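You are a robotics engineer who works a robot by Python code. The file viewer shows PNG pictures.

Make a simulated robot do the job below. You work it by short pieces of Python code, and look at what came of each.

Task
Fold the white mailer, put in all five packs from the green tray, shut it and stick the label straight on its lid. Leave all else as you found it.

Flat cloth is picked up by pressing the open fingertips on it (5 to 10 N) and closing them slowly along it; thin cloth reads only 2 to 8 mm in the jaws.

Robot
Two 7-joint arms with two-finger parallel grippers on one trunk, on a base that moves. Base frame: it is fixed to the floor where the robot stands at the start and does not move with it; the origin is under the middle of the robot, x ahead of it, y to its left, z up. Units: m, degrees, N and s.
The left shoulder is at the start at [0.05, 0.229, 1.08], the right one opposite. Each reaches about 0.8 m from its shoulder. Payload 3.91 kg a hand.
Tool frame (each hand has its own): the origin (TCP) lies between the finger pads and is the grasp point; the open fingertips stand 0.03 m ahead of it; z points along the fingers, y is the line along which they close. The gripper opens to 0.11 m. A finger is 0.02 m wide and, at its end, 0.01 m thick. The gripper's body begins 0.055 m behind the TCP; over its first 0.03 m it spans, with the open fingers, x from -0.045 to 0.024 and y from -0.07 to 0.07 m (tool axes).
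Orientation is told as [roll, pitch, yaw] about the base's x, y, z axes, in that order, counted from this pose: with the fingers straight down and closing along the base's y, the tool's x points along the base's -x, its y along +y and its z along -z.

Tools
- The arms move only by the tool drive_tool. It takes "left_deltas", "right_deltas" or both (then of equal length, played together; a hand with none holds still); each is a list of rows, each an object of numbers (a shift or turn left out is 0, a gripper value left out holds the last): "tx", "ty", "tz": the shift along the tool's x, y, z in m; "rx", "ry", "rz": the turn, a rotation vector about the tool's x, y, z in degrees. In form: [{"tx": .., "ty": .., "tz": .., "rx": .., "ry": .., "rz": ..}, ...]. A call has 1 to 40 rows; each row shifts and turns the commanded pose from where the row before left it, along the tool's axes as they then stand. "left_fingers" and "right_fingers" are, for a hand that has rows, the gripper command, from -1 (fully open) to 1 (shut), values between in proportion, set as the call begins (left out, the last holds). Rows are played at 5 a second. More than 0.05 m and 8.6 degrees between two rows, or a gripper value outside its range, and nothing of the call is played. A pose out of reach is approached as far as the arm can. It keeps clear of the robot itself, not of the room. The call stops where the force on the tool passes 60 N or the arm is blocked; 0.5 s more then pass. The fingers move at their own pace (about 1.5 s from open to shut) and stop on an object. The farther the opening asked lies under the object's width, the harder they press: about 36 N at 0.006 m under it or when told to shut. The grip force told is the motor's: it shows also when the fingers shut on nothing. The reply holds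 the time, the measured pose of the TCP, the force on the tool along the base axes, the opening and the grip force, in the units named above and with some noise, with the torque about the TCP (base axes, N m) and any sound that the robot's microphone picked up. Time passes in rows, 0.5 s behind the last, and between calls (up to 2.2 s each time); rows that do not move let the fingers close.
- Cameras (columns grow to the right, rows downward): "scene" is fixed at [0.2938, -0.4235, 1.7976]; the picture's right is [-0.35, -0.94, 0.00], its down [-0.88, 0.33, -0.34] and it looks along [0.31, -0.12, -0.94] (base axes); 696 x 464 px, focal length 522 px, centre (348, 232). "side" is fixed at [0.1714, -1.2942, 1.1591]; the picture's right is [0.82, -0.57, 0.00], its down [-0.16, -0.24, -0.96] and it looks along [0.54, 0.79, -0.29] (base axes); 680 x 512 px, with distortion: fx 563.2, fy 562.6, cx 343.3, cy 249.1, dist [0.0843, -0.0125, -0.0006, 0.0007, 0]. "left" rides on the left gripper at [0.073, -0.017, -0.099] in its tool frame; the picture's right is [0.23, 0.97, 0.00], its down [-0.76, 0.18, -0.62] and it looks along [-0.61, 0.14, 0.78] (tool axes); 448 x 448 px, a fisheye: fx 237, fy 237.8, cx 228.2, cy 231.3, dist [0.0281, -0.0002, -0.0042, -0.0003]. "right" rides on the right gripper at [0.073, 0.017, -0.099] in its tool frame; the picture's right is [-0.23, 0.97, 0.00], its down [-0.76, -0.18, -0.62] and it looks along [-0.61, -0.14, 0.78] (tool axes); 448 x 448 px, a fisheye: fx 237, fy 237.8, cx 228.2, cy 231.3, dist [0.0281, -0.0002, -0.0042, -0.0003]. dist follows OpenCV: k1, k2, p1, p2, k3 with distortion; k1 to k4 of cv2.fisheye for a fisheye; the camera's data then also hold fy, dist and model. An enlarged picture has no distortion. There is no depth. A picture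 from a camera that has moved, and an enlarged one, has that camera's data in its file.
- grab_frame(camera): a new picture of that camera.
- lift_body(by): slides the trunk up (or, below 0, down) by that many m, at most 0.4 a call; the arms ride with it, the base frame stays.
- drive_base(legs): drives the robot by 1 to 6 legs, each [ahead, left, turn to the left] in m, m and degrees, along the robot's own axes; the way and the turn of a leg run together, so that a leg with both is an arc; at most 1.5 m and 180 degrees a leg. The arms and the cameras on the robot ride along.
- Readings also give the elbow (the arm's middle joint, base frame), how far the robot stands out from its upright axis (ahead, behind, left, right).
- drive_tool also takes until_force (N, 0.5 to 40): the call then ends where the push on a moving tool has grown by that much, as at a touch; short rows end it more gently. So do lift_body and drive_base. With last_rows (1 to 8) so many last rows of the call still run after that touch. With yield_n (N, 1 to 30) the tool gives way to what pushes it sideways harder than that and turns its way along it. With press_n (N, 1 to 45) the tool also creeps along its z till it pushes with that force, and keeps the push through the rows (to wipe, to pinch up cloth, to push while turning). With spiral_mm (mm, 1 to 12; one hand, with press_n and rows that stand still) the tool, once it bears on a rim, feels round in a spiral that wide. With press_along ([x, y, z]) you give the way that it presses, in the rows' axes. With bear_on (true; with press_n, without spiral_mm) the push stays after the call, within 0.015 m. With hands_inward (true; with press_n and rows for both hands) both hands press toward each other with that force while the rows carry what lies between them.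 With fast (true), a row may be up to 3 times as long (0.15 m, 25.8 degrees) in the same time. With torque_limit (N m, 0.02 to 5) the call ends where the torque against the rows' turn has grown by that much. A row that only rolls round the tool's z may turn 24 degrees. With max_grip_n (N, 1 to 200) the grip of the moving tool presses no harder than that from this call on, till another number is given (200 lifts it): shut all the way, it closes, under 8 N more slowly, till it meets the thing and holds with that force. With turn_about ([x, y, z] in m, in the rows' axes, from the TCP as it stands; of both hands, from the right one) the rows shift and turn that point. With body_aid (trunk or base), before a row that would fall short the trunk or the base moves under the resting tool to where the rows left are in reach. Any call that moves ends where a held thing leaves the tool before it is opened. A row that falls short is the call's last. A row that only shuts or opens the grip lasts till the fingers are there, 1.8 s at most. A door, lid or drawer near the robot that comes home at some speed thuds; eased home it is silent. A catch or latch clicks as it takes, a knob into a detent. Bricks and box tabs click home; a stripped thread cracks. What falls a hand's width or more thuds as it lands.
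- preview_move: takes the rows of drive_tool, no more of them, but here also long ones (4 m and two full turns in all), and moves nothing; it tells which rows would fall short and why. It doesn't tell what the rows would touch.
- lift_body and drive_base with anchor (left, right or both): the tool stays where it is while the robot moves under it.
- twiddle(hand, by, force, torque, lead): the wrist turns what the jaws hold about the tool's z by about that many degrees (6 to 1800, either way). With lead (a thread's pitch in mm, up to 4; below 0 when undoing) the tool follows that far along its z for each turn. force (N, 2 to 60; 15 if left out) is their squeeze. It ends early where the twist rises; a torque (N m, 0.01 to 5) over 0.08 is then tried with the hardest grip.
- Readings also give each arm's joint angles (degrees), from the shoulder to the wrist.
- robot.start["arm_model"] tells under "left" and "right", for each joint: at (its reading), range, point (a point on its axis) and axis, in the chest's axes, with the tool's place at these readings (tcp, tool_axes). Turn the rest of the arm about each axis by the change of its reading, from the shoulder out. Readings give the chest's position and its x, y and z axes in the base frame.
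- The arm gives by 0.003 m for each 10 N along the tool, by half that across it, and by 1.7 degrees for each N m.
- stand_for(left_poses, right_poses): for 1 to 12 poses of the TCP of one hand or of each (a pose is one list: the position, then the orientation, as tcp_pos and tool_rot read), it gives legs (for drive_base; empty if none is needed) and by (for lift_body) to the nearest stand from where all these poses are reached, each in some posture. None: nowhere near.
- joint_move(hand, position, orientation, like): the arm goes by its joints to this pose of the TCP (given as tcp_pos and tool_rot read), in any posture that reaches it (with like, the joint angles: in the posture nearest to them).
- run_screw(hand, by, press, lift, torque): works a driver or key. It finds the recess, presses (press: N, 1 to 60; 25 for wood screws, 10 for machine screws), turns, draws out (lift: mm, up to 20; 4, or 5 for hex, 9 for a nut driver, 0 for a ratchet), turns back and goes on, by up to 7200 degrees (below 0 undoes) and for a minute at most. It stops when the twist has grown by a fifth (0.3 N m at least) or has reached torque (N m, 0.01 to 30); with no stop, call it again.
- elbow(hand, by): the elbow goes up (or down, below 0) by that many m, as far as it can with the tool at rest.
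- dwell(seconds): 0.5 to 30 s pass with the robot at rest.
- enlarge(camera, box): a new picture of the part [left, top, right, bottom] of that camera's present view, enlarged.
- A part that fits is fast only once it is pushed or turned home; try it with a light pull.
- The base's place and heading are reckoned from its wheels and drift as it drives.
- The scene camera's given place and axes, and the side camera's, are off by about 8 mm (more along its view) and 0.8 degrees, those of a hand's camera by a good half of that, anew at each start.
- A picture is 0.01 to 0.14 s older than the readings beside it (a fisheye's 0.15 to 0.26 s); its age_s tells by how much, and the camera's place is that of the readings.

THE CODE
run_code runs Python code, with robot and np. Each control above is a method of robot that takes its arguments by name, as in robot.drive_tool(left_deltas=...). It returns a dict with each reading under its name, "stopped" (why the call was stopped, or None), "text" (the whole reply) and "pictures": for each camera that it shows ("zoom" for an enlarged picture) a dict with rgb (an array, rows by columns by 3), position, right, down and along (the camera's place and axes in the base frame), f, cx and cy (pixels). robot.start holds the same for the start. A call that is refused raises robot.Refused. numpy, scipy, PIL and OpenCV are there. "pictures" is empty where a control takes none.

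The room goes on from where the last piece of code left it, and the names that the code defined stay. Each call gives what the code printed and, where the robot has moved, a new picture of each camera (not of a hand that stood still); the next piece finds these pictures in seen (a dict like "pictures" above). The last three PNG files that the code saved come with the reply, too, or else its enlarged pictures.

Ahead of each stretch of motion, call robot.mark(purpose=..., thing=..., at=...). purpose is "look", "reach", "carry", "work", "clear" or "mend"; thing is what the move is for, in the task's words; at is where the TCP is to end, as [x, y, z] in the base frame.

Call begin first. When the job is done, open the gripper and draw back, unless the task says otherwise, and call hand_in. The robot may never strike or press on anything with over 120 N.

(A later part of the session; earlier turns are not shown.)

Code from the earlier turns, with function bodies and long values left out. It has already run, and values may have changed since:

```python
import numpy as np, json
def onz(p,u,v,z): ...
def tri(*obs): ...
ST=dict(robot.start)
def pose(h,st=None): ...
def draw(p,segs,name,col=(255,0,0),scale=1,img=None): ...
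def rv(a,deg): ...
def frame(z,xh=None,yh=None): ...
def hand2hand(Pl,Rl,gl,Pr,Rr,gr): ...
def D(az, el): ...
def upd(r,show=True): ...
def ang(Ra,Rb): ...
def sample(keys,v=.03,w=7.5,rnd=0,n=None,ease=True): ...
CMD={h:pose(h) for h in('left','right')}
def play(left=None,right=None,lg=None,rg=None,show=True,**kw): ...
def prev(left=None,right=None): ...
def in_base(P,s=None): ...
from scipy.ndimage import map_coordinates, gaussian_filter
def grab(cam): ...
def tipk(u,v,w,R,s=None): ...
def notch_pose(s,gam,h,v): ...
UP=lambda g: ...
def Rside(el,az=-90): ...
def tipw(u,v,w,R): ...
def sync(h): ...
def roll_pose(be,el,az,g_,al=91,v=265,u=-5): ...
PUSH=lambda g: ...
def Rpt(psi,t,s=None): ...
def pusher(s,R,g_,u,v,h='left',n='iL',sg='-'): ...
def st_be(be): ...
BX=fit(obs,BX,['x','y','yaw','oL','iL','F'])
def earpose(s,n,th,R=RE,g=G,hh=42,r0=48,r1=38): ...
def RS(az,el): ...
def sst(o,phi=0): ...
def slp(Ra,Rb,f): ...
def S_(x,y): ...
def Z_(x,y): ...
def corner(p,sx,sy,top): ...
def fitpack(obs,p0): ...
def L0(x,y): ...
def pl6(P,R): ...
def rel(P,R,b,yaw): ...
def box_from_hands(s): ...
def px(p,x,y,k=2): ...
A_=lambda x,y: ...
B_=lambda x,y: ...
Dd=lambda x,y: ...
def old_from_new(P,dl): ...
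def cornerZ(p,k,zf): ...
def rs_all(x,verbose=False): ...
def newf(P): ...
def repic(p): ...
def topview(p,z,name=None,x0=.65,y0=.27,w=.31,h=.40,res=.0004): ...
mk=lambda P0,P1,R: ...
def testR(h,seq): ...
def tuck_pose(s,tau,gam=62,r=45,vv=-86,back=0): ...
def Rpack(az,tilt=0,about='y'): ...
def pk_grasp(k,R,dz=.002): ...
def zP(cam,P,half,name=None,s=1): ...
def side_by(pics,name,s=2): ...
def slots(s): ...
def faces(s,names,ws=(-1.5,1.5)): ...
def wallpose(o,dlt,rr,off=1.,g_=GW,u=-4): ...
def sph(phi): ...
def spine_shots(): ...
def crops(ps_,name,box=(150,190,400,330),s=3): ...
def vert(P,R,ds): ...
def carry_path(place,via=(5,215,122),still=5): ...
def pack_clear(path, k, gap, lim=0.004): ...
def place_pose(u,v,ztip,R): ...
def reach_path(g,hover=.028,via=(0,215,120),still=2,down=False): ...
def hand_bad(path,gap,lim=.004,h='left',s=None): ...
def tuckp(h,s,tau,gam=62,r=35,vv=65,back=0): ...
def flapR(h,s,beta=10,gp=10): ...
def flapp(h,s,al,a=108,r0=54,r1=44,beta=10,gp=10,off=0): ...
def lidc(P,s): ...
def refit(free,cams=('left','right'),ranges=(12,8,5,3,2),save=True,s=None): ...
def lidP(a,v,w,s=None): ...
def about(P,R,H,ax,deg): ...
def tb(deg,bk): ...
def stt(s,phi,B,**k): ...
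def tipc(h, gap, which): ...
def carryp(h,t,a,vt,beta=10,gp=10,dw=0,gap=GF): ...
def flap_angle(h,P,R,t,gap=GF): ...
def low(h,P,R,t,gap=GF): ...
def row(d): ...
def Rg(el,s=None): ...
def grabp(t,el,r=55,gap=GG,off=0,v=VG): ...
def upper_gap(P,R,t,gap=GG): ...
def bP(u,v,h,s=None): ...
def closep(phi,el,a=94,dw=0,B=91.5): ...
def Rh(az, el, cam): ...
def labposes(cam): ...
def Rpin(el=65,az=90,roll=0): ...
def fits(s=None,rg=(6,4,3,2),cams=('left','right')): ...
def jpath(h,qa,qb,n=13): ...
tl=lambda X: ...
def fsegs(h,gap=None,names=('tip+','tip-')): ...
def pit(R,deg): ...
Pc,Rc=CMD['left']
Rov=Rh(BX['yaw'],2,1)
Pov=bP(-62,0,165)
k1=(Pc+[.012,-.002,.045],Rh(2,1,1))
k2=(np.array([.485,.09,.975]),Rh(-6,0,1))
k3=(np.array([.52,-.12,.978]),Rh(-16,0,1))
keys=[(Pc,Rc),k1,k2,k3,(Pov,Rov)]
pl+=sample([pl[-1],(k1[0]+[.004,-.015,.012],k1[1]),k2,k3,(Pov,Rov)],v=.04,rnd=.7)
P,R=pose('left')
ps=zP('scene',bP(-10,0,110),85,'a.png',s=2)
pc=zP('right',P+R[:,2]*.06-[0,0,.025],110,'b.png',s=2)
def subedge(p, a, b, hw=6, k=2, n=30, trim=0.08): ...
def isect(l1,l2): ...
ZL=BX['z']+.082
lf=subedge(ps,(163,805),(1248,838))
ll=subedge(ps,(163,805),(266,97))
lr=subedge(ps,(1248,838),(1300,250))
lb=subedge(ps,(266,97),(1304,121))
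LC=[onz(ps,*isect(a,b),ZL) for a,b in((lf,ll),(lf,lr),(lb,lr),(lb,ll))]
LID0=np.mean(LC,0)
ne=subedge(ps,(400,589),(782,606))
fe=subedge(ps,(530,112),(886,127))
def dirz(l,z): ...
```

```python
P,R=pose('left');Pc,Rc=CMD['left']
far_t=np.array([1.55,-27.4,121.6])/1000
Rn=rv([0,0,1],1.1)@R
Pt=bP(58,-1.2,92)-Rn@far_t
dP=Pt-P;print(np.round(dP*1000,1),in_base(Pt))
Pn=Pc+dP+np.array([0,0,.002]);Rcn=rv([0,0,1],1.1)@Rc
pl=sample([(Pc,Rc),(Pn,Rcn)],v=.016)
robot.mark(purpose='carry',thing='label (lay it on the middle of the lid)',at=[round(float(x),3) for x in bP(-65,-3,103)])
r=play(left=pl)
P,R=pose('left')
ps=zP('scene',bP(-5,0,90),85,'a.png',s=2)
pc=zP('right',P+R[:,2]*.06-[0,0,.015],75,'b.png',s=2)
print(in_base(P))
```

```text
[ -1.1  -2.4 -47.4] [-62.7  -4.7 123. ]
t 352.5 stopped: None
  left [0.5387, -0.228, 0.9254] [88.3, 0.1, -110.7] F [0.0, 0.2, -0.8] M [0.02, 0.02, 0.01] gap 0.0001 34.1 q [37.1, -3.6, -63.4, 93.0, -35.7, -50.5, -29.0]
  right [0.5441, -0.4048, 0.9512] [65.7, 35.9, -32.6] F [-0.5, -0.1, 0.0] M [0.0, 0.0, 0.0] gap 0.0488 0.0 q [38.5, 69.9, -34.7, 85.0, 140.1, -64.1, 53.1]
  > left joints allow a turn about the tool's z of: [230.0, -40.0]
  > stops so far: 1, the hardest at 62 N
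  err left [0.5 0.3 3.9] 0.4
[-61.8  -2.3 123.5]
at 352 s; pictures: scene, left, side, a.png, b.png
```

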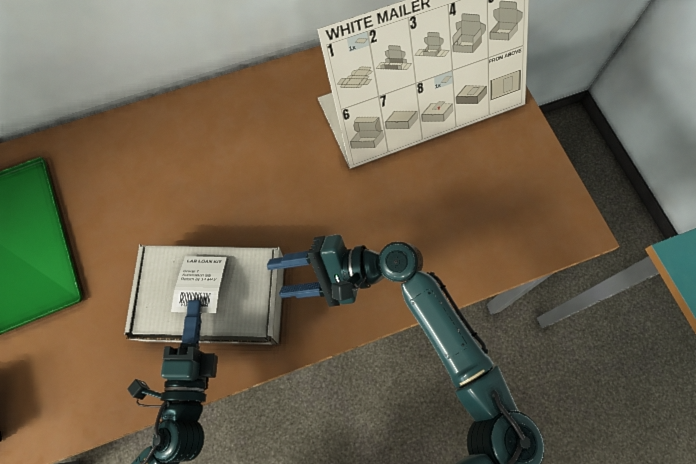

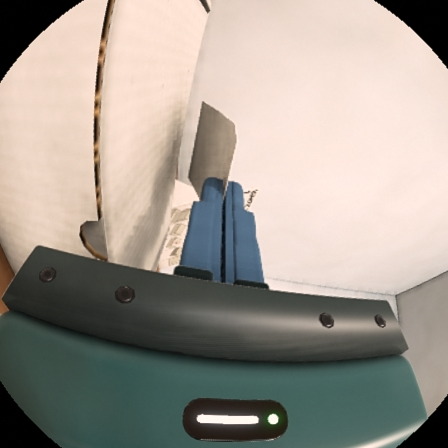

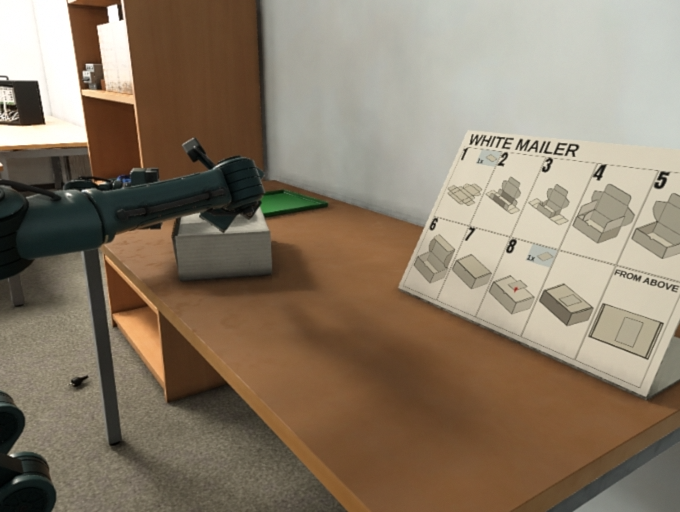

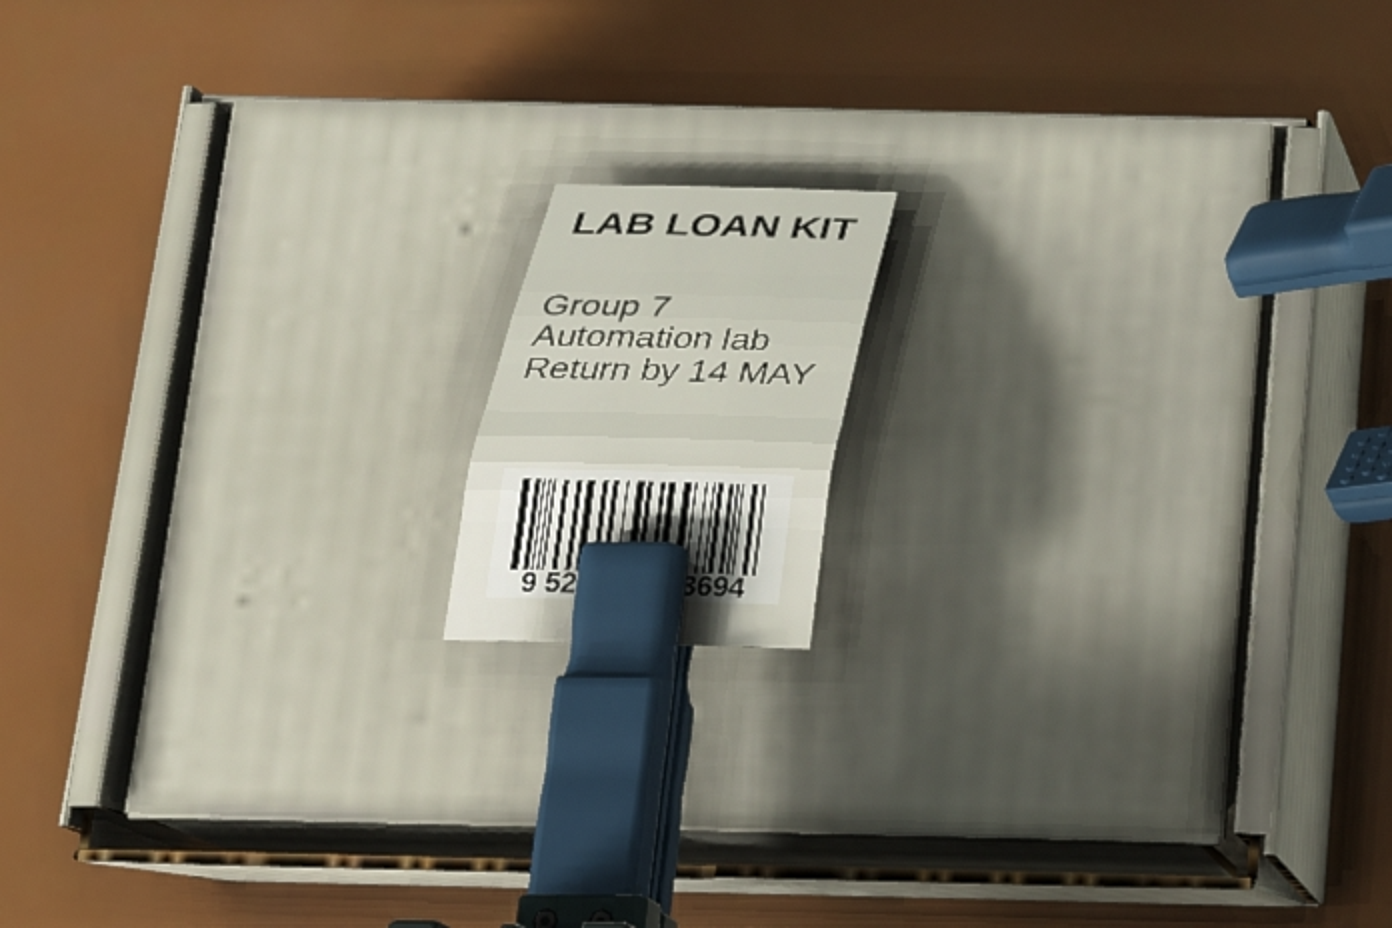

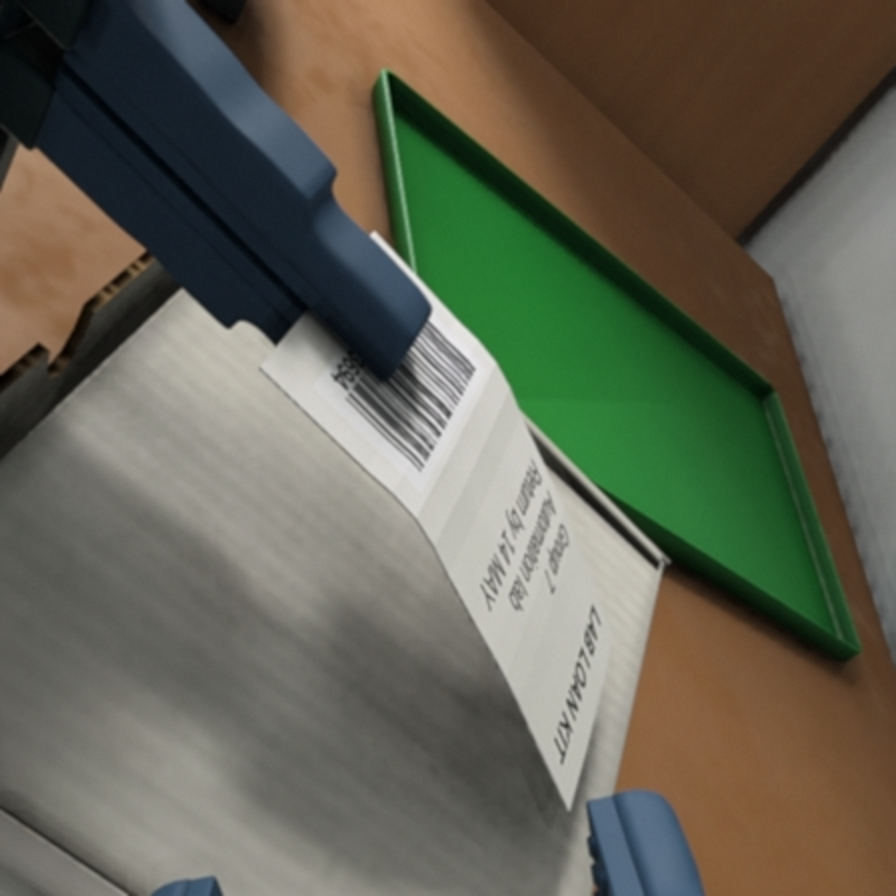

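```python
for n,obs in(('NL',[px(ps,443,640),px(pc,374,232)]),('NR',[px(ps,810,649),px(pc,261,368)]),('FR',[px(ps,897,192),px(pc,570,810)])):
    X,e=tri(*obs);print(n,in_base(X),np.round((X-P)@R*1000,1),np.round(np.array(e)*1000,1))
ne=subedge(ps,(443,640),(810,649));fe=subedge(ps,(555,184),(897,192))
for h in(120.5,123):print('near',dirz(ne,BX['z']+h/1000))
for h in(90,93):print('far',dirz(fe,BX['z']+h/1000))
print('lid corners by R cam: back-left',tri(px(ps,233,100),px(pc,660,568)),in_base(tri(px(ps,233,100),px(pc,660,568))[0]))
print(in_base(pose('right')[0]),in_base(CMD['right'][0]))
RBx=rv([0,0,1],BX['yaw'])@frame(D(0,90),xh=[-1,0,0]);print(ang(RBx,pose('right')[1]))
```

```text
NL [-49.8  37.2 126.4] [39.3  3.2 12.5] [0.1 0.1]
NR [-49.8 -38.5 127.1] [-36.4   4.   11.3] [0.3 0.3]
FR [ 56.5 -38.8  98.4] [-38.4 -21.5 118.4] [0. 0.]
near (array([-48.6,  39.3, 120.5]), array([-48.7, -36.8, 120.5]), np.float64(-0.07529007428978814))
near (array([-49.1,  38.4, 123. ]), array([-49.2, -37.4, 123. ]), np.float64(-0.07558805576908773))
far (array([59.3, 39.4, 90. ]), array([ 59.4, -36.6,  90. ]), np.float64(0.07538914006274486))
far (array([58.4, 38.4, 93. ]), array([ 58.5, -37.4,  93. ]), np.float64(0.07558805576908773))
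lid corners by R cam: back-left (array([ 0.7124, -0.1688,  0.8859]), [0.0008949378334982127, 0.0008949378334982226]) [ 78.  116.6  84. ]
[   8.2 -164.7  149.3] [   8.4 -164.7  149.4]
77.58968669651252
at 352 s; pictures: none, as the robot has not moved
```

```python
from scipy.optimize import minimize
def chain(el,hn,k):
    # near edge at height hn over the lid; returns reach and drop of the far edge
    def pts(x):
        a=np.radians([el,el+x[0],el+x[0]+x[1]]);return np.cumsum(38*np.cos(a)),hn-np.cumsum(38*np.sin(a))
    def E(x):
        u,h=pts(x);return .5*k*(np.radians(x)**2).sum()+(h[0]+h[1])/2+(h[1]+h[2])/2+50*min(h[2],0)**2+50*min(h[1],0)**2
    x=minimize(E,[10,2],method='Nelder-Mead').x;u,h=pts(x);return u[2],h[2],x
kk=235;print(chain(1.7,100,kk))
P,R=pose('left');Pc,Rc=CMD['left'];b0=in_base(P)
u0=chain(1.7,100,kk)[0];pl=[]
for dh,el in((3,1.7),(8,1.7),(12.5,2.2),(15.5,4),(18,6.5),(20,9),(21.5,11.3),(22.3,13)):
    hn=b0[2]+1.5-dh-12*np.sin(np.radians(el))-82.5
    ur,hf,x=chain(el,hn,kk);du=-(ur-u0)+.3*min(1,dh/12)+12*(np.cos(np.radians(1.7))-np.cos(np.radians(el)))
    du-=max(0,(el-2)/11)*.6
    print(dh,el,round(ur,1),round(hf,1),np.round(x,1),round(du,1))
    pl.append((Pc+rv([0,0,1],BX['yaw'])@np.array([du,-1.*min(1,dh/10),-dh])/1000,pit(Rc,el-1.7)))
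Pr,Rr=sync('right');GR=.03
Pe=bP(40,-1.2,82.2+30+11)
keys=[(Pr,Rr),(bP(22,-110,158),slp(Rr,RBx,.42)),(bP(37,-25,148),slp(Rr,RBx,.88)),(Pe,RBx)]
pr=sample(keys,v=.03,w=8,rnd=.7);print(len(pr))
for i,(Pa,Ra) in enumerate(pr):
    Pb,Rb=pl[min(i,len(pl)-1)]
    lowest=min(in_base(Pa+Ra@c_1)[2] for w_ in(1,-1) for c_1 in tipc('right',GR,w_))
    print(i,in_base(Pa),lowest,hand2hand(Pb,Rb,0,Pa,Ra,GR))
prev(left=pl,right=pr)
```

```text
(np.float64(108.78471005742198), np.float64(71.39172780717188), array([17.3866,  4.2533]))
3 1.7 108.8 10.5 [17.4  4.3] 0.1
8 1.7 108.8 5.5 [17.4  4.3] 0.2
12.5 2.2 108.6 0.1 [17.3  4.2] 0.5
15.5 4 110.2 -0.0 [13.   2.1] -1.2
18 6.5 111.4 -0.0 [ 8.1 -0.4] -2.5
20 9 112.1 -0.0 [ 3.5 -2.8] -3.2
21.5 11.3 112.4 -0.0 [-0.4 -4.8] -3.6
22.3 13 112.4 -0.0 [-3.1 -6.2] -3.6
11
0 [   9.8 -158.2  150.3] 114.8 (122, ('tip+', 'tip+'))
1 [  13.1 -145.2  152.4] 114.8 (111, ('tip+', 'tip+'))
2 [  16.4 -132.1  154.5] 115.4 (101, ('tip+', 'tip+'))
3 [  19.7 -118.8  156.3] 116.4 (92, ('tip+', 'tip+'))
4 [  23.  -103.6  156.7] 116.6 (84, ('tip+', 'tip+'))
5 [ 26.2 -85.9 155.1] 115.5 (75, ('tip+', 'tip+'))
6 [ 29.5 -67.5 153. ] 114.5 (68, ('tip+', 'tip+'))
7 [ 32.8 -49.  150.6] 113.8 (64, ('tip+', 'tip+'))
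8 [ 35.9 -30.3 145.6] 111.2 (63, ('tip+', 'tip+'))
9 [ 38.7 -11.  132.4] 100.8 (63, ('tip+', 'tip-'))
10 [ 40.   -1.2 123.2] 93.2 (64, ('tip+', 'tip-'))
every row is in reach
at 352 s; pictures: scene, side
```

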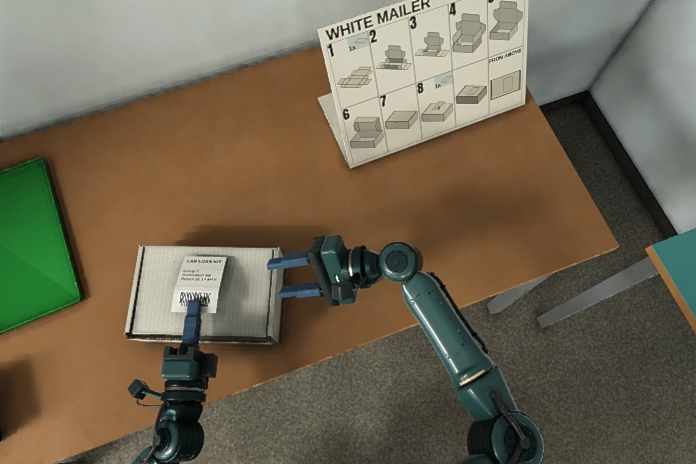

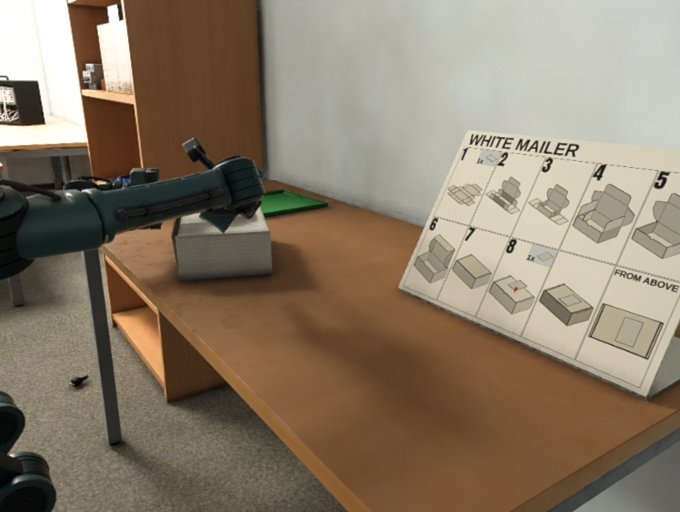

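```python
robot.mark(purpose='carry',thing='label (lay it on the middle of the lid)',at=[round(float(x),3) for x in pl[-1][0]])
r=play(left=pl,right=pr,rg=GR)
P,R=pose('left');print(in_base(P),in_base(pose('right')[0]),ST['left_mean force'])
ps=zP('scene',bP(-5,0,90),85,'a.png',s=2)
pc=zP('right',bP(5,0,85),120,'b.png',s=2)
pl_=zP('left',P+R[:,2]*.035,60,'c.png',s=2)
```

```text
t 355.0 stopped: None
  left [0.5361, -0.2271, 0.9021] [76.9, -0.1, -110.5] F [-0.2, 0.8, -0.2] M [0.02, -0.02, 0.02] gap 0.0001 33.9 q [38.4, -4.1, -63.0, 93.8, -22.2, -58.4, -37.2]
  right [0.6349, -0.2651, 0.9257] [-0.1, 0.1, -21.6] F [-0.2, -0.5, -0.3] M [0.04, 0.02, -0.01] gap 0.0301 0.0 q [85.0, 23.2, -70.8, 55.0, 76.2, -101.5, 56.3]
  > left joints allow a turn about the tool's z of: [230.0, -40.0]
  > right joints allow a turn about the tool's z of: [120.0, -230.0]
  > stops so far: 1, the hardest at 62 N
  err left [1.6 0.8 2.9] 0.2
  err right [ 1.1 -0.7  0.6] 0.1
[-64.5  -2.4 100.2] [ 41.3  -1.4 123.8] [0.56, -0.11, 0.72]
at 355 s; pictures: scene, right, left, side, a.png, b.png, c.png
```

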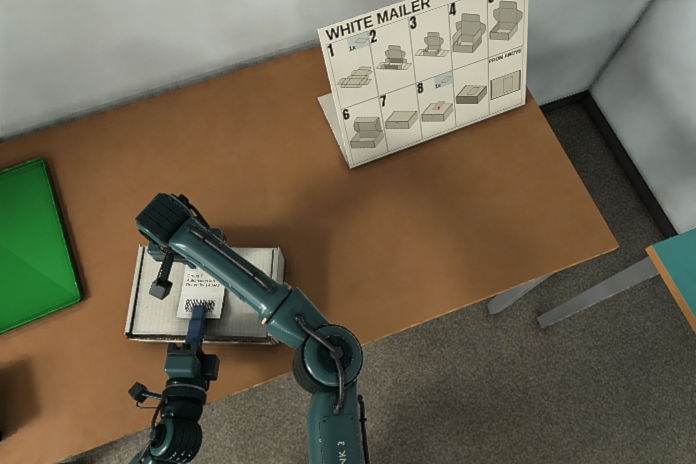

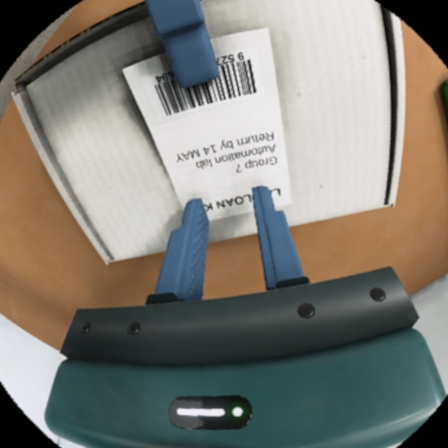

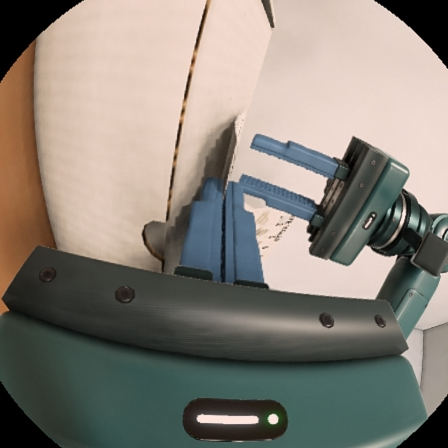

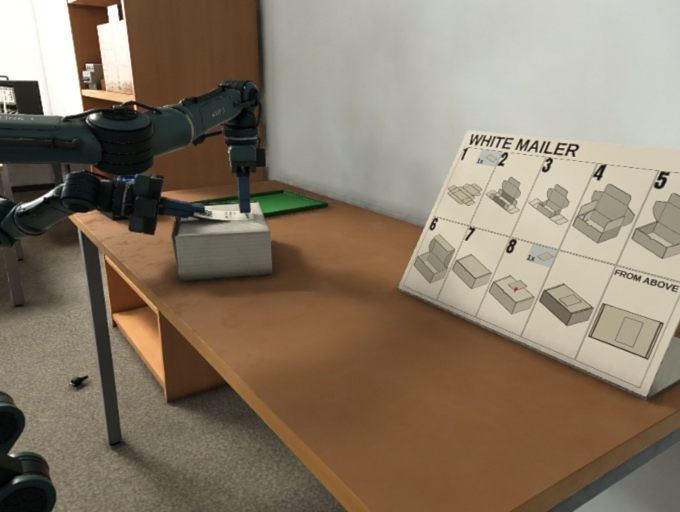

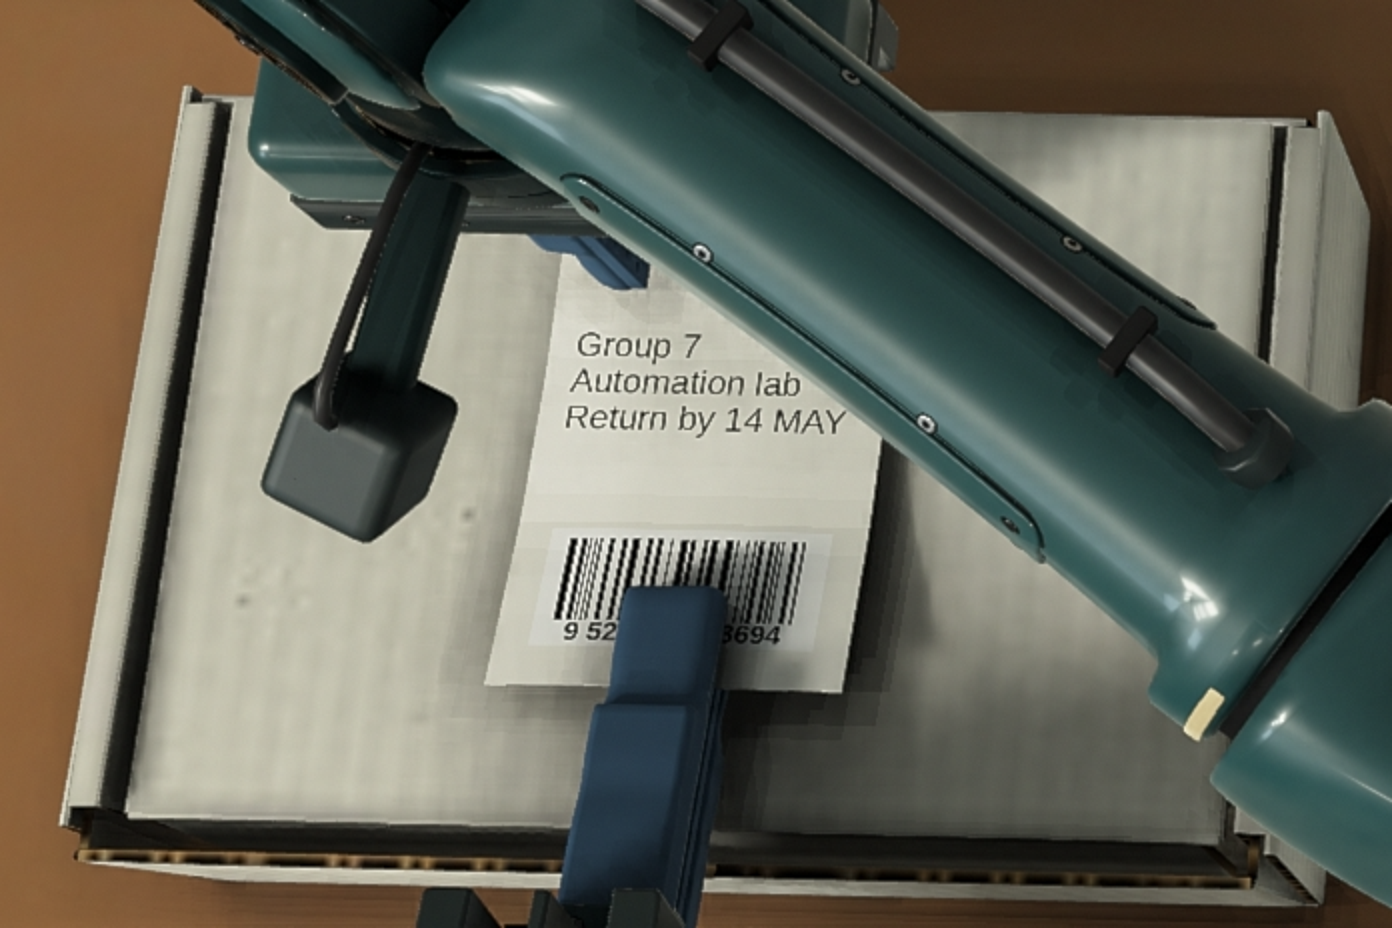

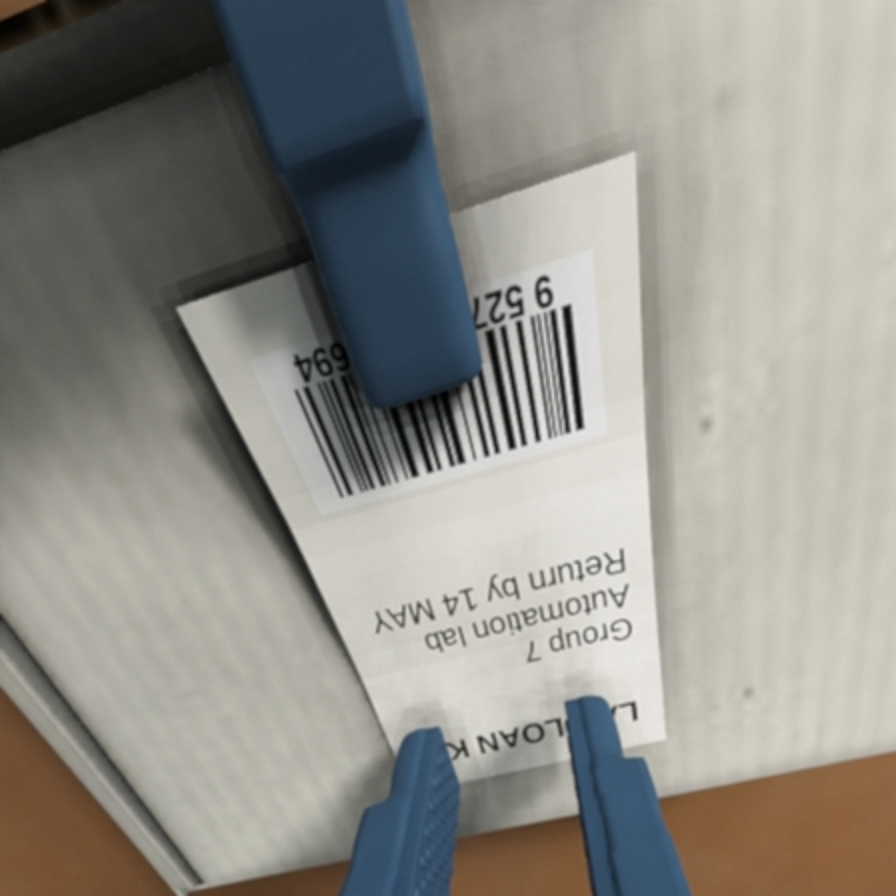

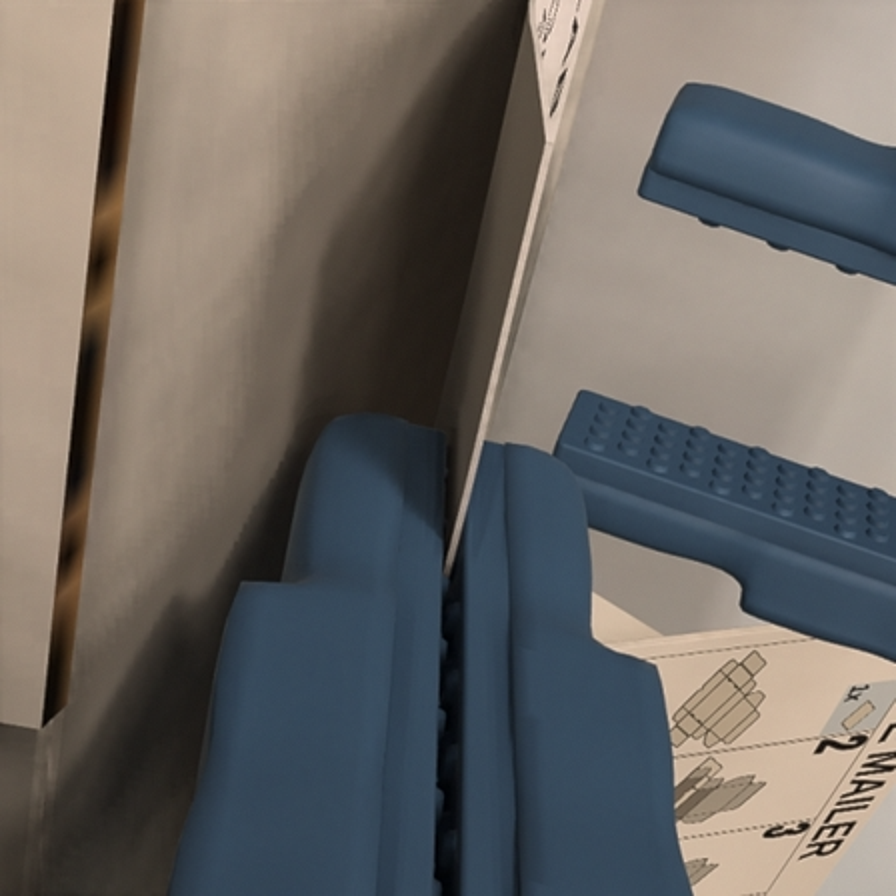

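```python
for n,obs in(('NL',[px(ps,485,684),px(pc,635,152)]),('NR',[px(ps,842,694),px(pc,177,308)])):
    X,e=tri(*obs);print(n,in_base(X),np.round((X-P)@R*1000,1),np.round(np.array(e)*1000,1))
print('FL',in_base(onz(*px(pc,666,739),BX['z']+.083)))
print('lid back edge',[in_base(onz(*px(pc,*q),BX['z']+.083)) for q in((205,885),(890,753))],'front',[in_base(onz(*px(pc,*q),BX['z']+.0805)) for q in((5,149),(220,68))])
pr_=grab('right');print([in_base(onz(*px(pr_,*q,1),BX['z']+.083)) for q in((113,261),(387,206),(27,87))])
pa=zP('side',bP(-5,0,92),56,'a.png',s=2)
draw(pa,[(bP(-80,-1,80.5),bP(82,-1,82.9))]+fsegs('left')+fsegs('right'),'b.png',scale=2)
```

```text
NL [-51.5  40.2  87.2] [42.3 -9.5 16.4] [0.5 0.5]
NR [-51.4 -36.7  89. ] [-34.6  -8.1  14.7] [1. 1.]
FL [57.6 39.2 83. ]
lid back edge [array([  81. , -113.3,   83. ]), array([75.9, 99.1, 83. ])] front [array([-74.9, -56.5,  80.5]), array([-74.6, -18.9,  80.5])]
[array([  81.8, -115.7,   83. ]), array([ 74.5, 116.9,  83. ]), array([ -73.5, -108.8,   83. ])]
at 355 s; pictures: a.png, b.png
```

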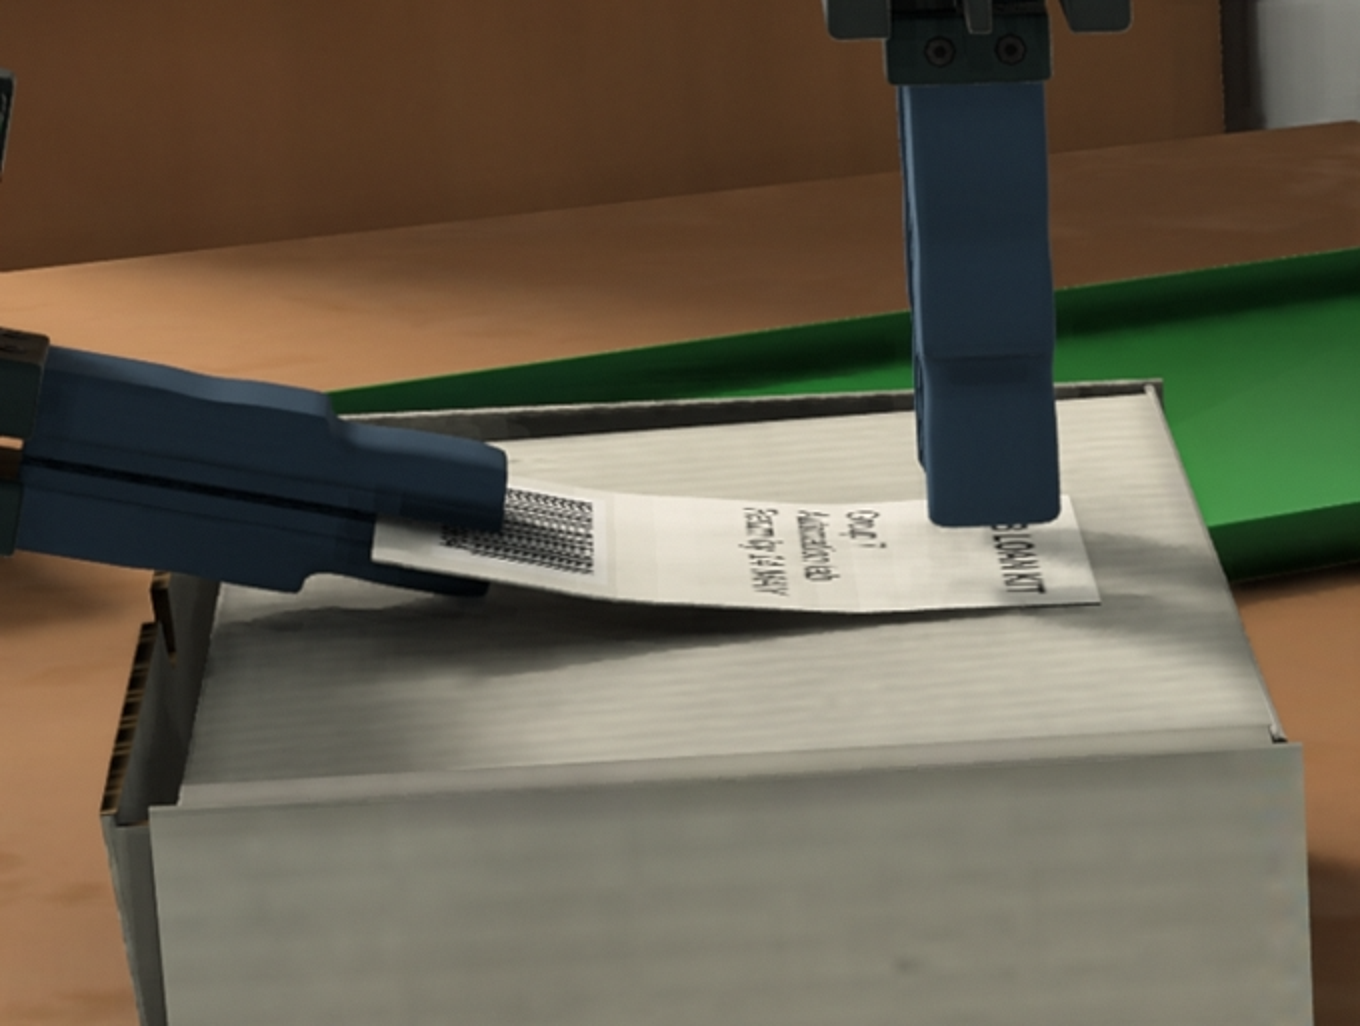

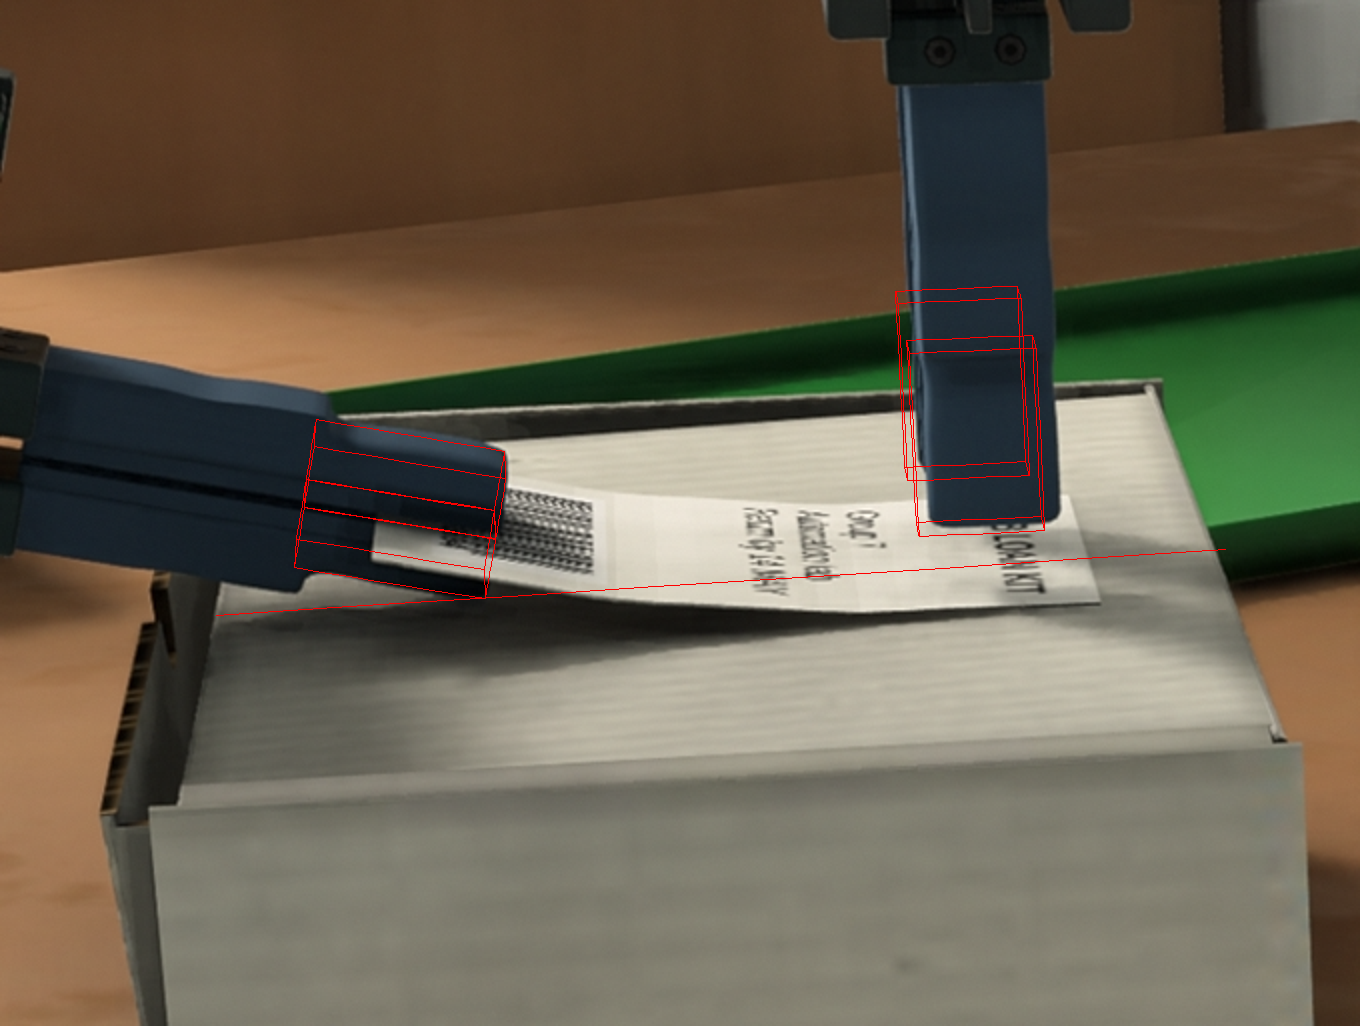

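```python
X,e=tri(px(ps,842,694),px(pa,371,561));print('NR',in_base(X),e)
print('FR',in_base(onz(*px(pa,1100,603),BX['z']+.0832)))
ne=subedge(ps,(485,684),(842,694));print(dirz(ne,X[2]))
print('lid right edge back',in_base(tri(px(ps,1273,127),px(pa,1270,727))[0]),'front',in_base(tri(px(ps,1221,838),px(pa,183,785))[0]))
```

```text
NR [-53.7 -38.4  97.2] [9.56142087161211e-05, 9.561420871608354e-05]
FR [ 59.  -33.8  83.2]
(array([-53.3,  37.3,  97.2]), array([-53.3, -38.4,  97.2]), np.float64(0.0))
lid right edge back [  78.2 -117.8   83.9] front [ -79.6 -118.6   84.5]
at 355 s; pictures: none, as the robot has not moved
```

```python
P,R=pose('right');dU=rv([0,0,1],BX['yaw'])@np.array([1.,0,0])
d1=R.T@(-dU*.003+[0,0,-.003])
robot.mark(purpose='work',thing='label (press its far end on the lid)',at=[round(float(x),3) for x in bP(40,-1,112)])
Z=row(np.zeros(3))
r=upd(robot.drive_tool(right_deltas=[row(d1),Z,Z,Z,Z,Z,Z],press_n=10,bear_on=True))
print([l for l in r['text'].split('\n') if 'mean' in l or 'press' in l or 'heard' in l],in_base(pose('right')[0]))
pa=zP('side',bP(-5,0,92),56,'a.png',s=2)
```

```text
t 356.7 stopped: None
  left [0.5361, -0.2272, 0.9023] [77.0, 0.0, -110.4] F [1.7, 0.3, -0.3] M [0.08, -0.05, 0.07] gap 0.0001 34.0 q [38.4, -4.1, -63.0, 93.7, -22.3, -58.4, -37.2]
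  right [0.6319, -0.2658, 0.9154] [0.1, -0.2, -21.8] F [-1.9, -0.6, 8.4] M [-0.04, 0.0, -0.01] gap 0.0302 0.0 q [83.5, 24.0, -70.7, 57.1, 75.6, -100.4, 57.4]
  > right joints allow a turn about the tool's z of: [120.0, -230.0]
  > stops so far: 1, the hardest at 62 N
['left_mean force: [1.46, -0.1, -0.3]', 'right_mean force: [-1.09, -1.09, 7.87]', 'right_still pressing with: 10'] [ 38.8  -3.2 113.5]
at 357 s; pictures: scene, right, side, a.png
```

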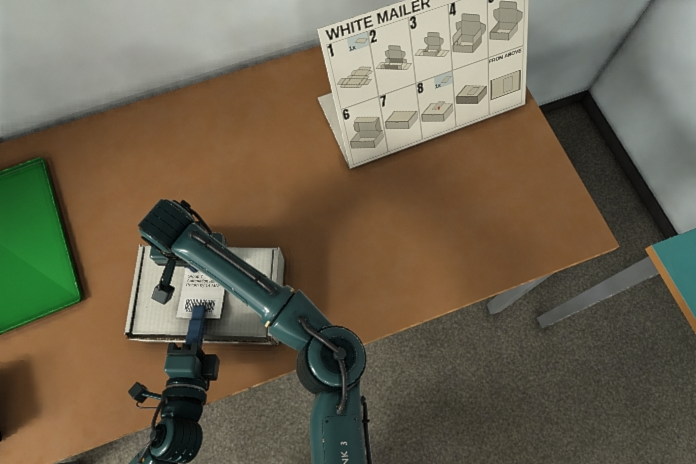

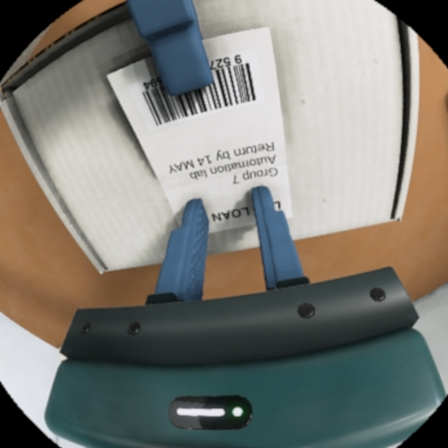

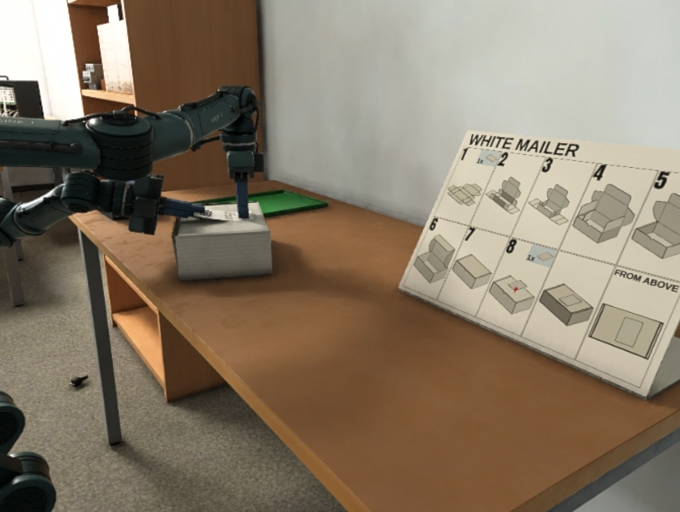

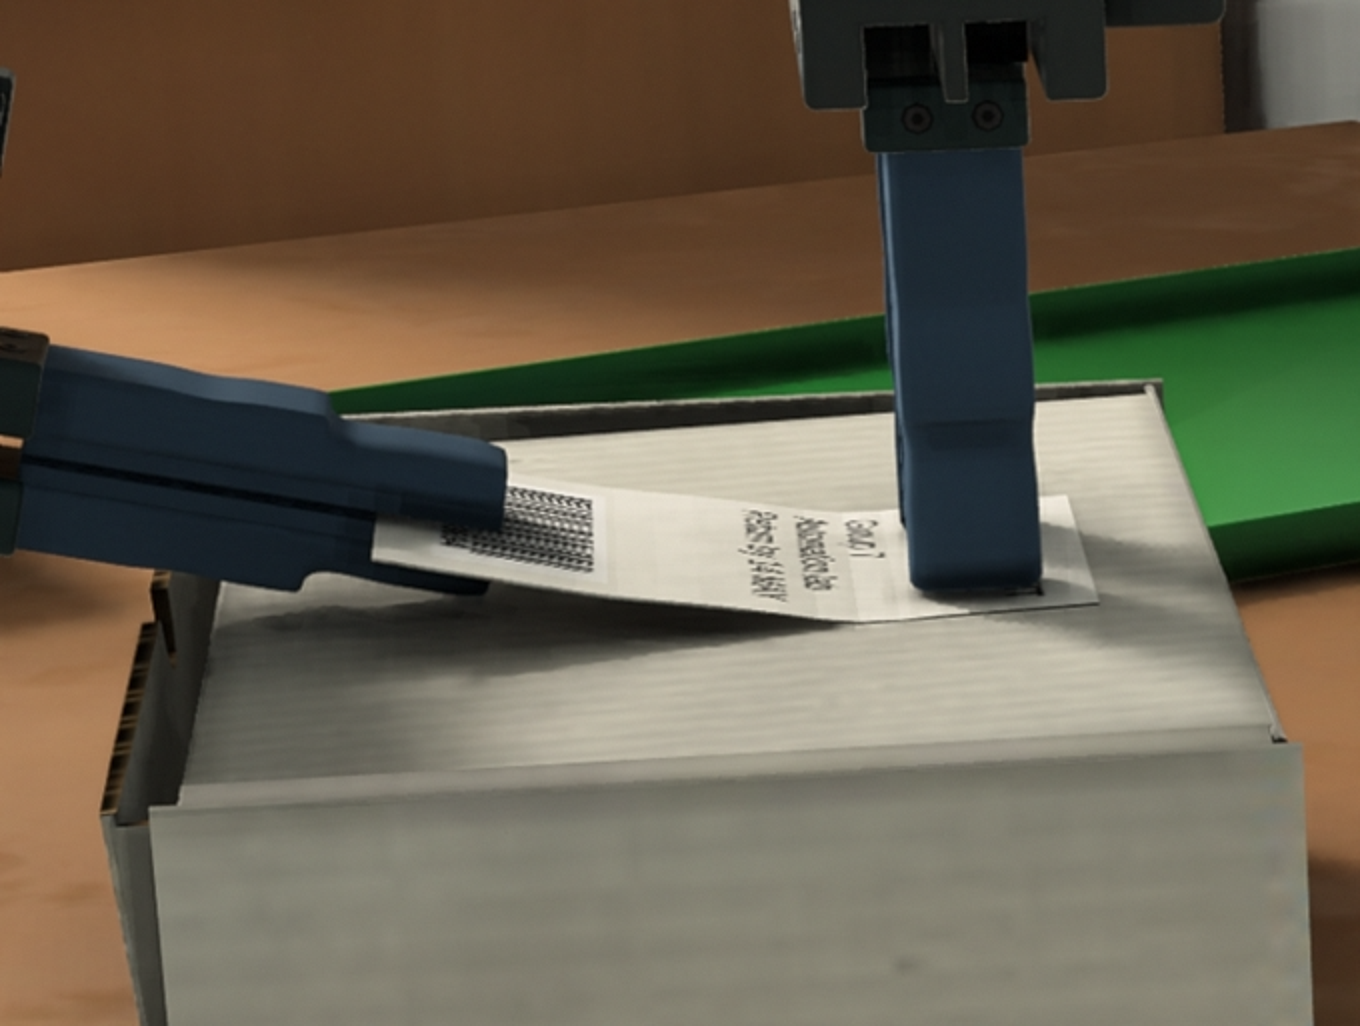

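```python
Pc,Rc=CMD['left']
pl=[(Pc-Rc[:,2]*b/1000+[0,0,u_/1000],Rc) for b,u_ in((0,1.2),(1.5,1.5),(6,1.2),(13,.3),(21,0),(30,0),(38,1),(43,2))]
robot.mark(purpose='clear',thing='label (let go of its near end)',at=[round(float(x),3) for x in pl[-1][0]])
r=play(left=pl,lg=.0055)
pa=zP('side',bP(-15,0,92),60,'a.png',s=2)
ps=zP('scene',bP(-5,0,90),85,'b.png',s=1)
```

```text
t 359.3 stopped: None
  left [0.4963, -0.2128, 0.9133] [76.9, 0.1, -110.4] F [-0.2, 0.0, -0.3] M [0.03, -0.01, 0.01] gap 0.006 0.0 q [35.3, -1.1, -64.2, 104.1, -23.1, -64.5, -39.1]
  right [0.6322, -0.2644, 0.9153] [0.2, -0.3, -21.8] F [-1.4, -1.0, 9.4] M [-0.09, -0.02, 0.03] gap 0.0302 0.5 q [83.5, 24.0, -70.6, 57.1, 75.6, -100.4, 57.5]
  > left joints allow a turn about the tool's z of: [230.0, -30.0]
  > stops so far: 1, the hardest at 62 N
  err left [1.  0.5 2.2] 0.2
at 359 s; pictures: scene, left, side, a.png, b.png
```

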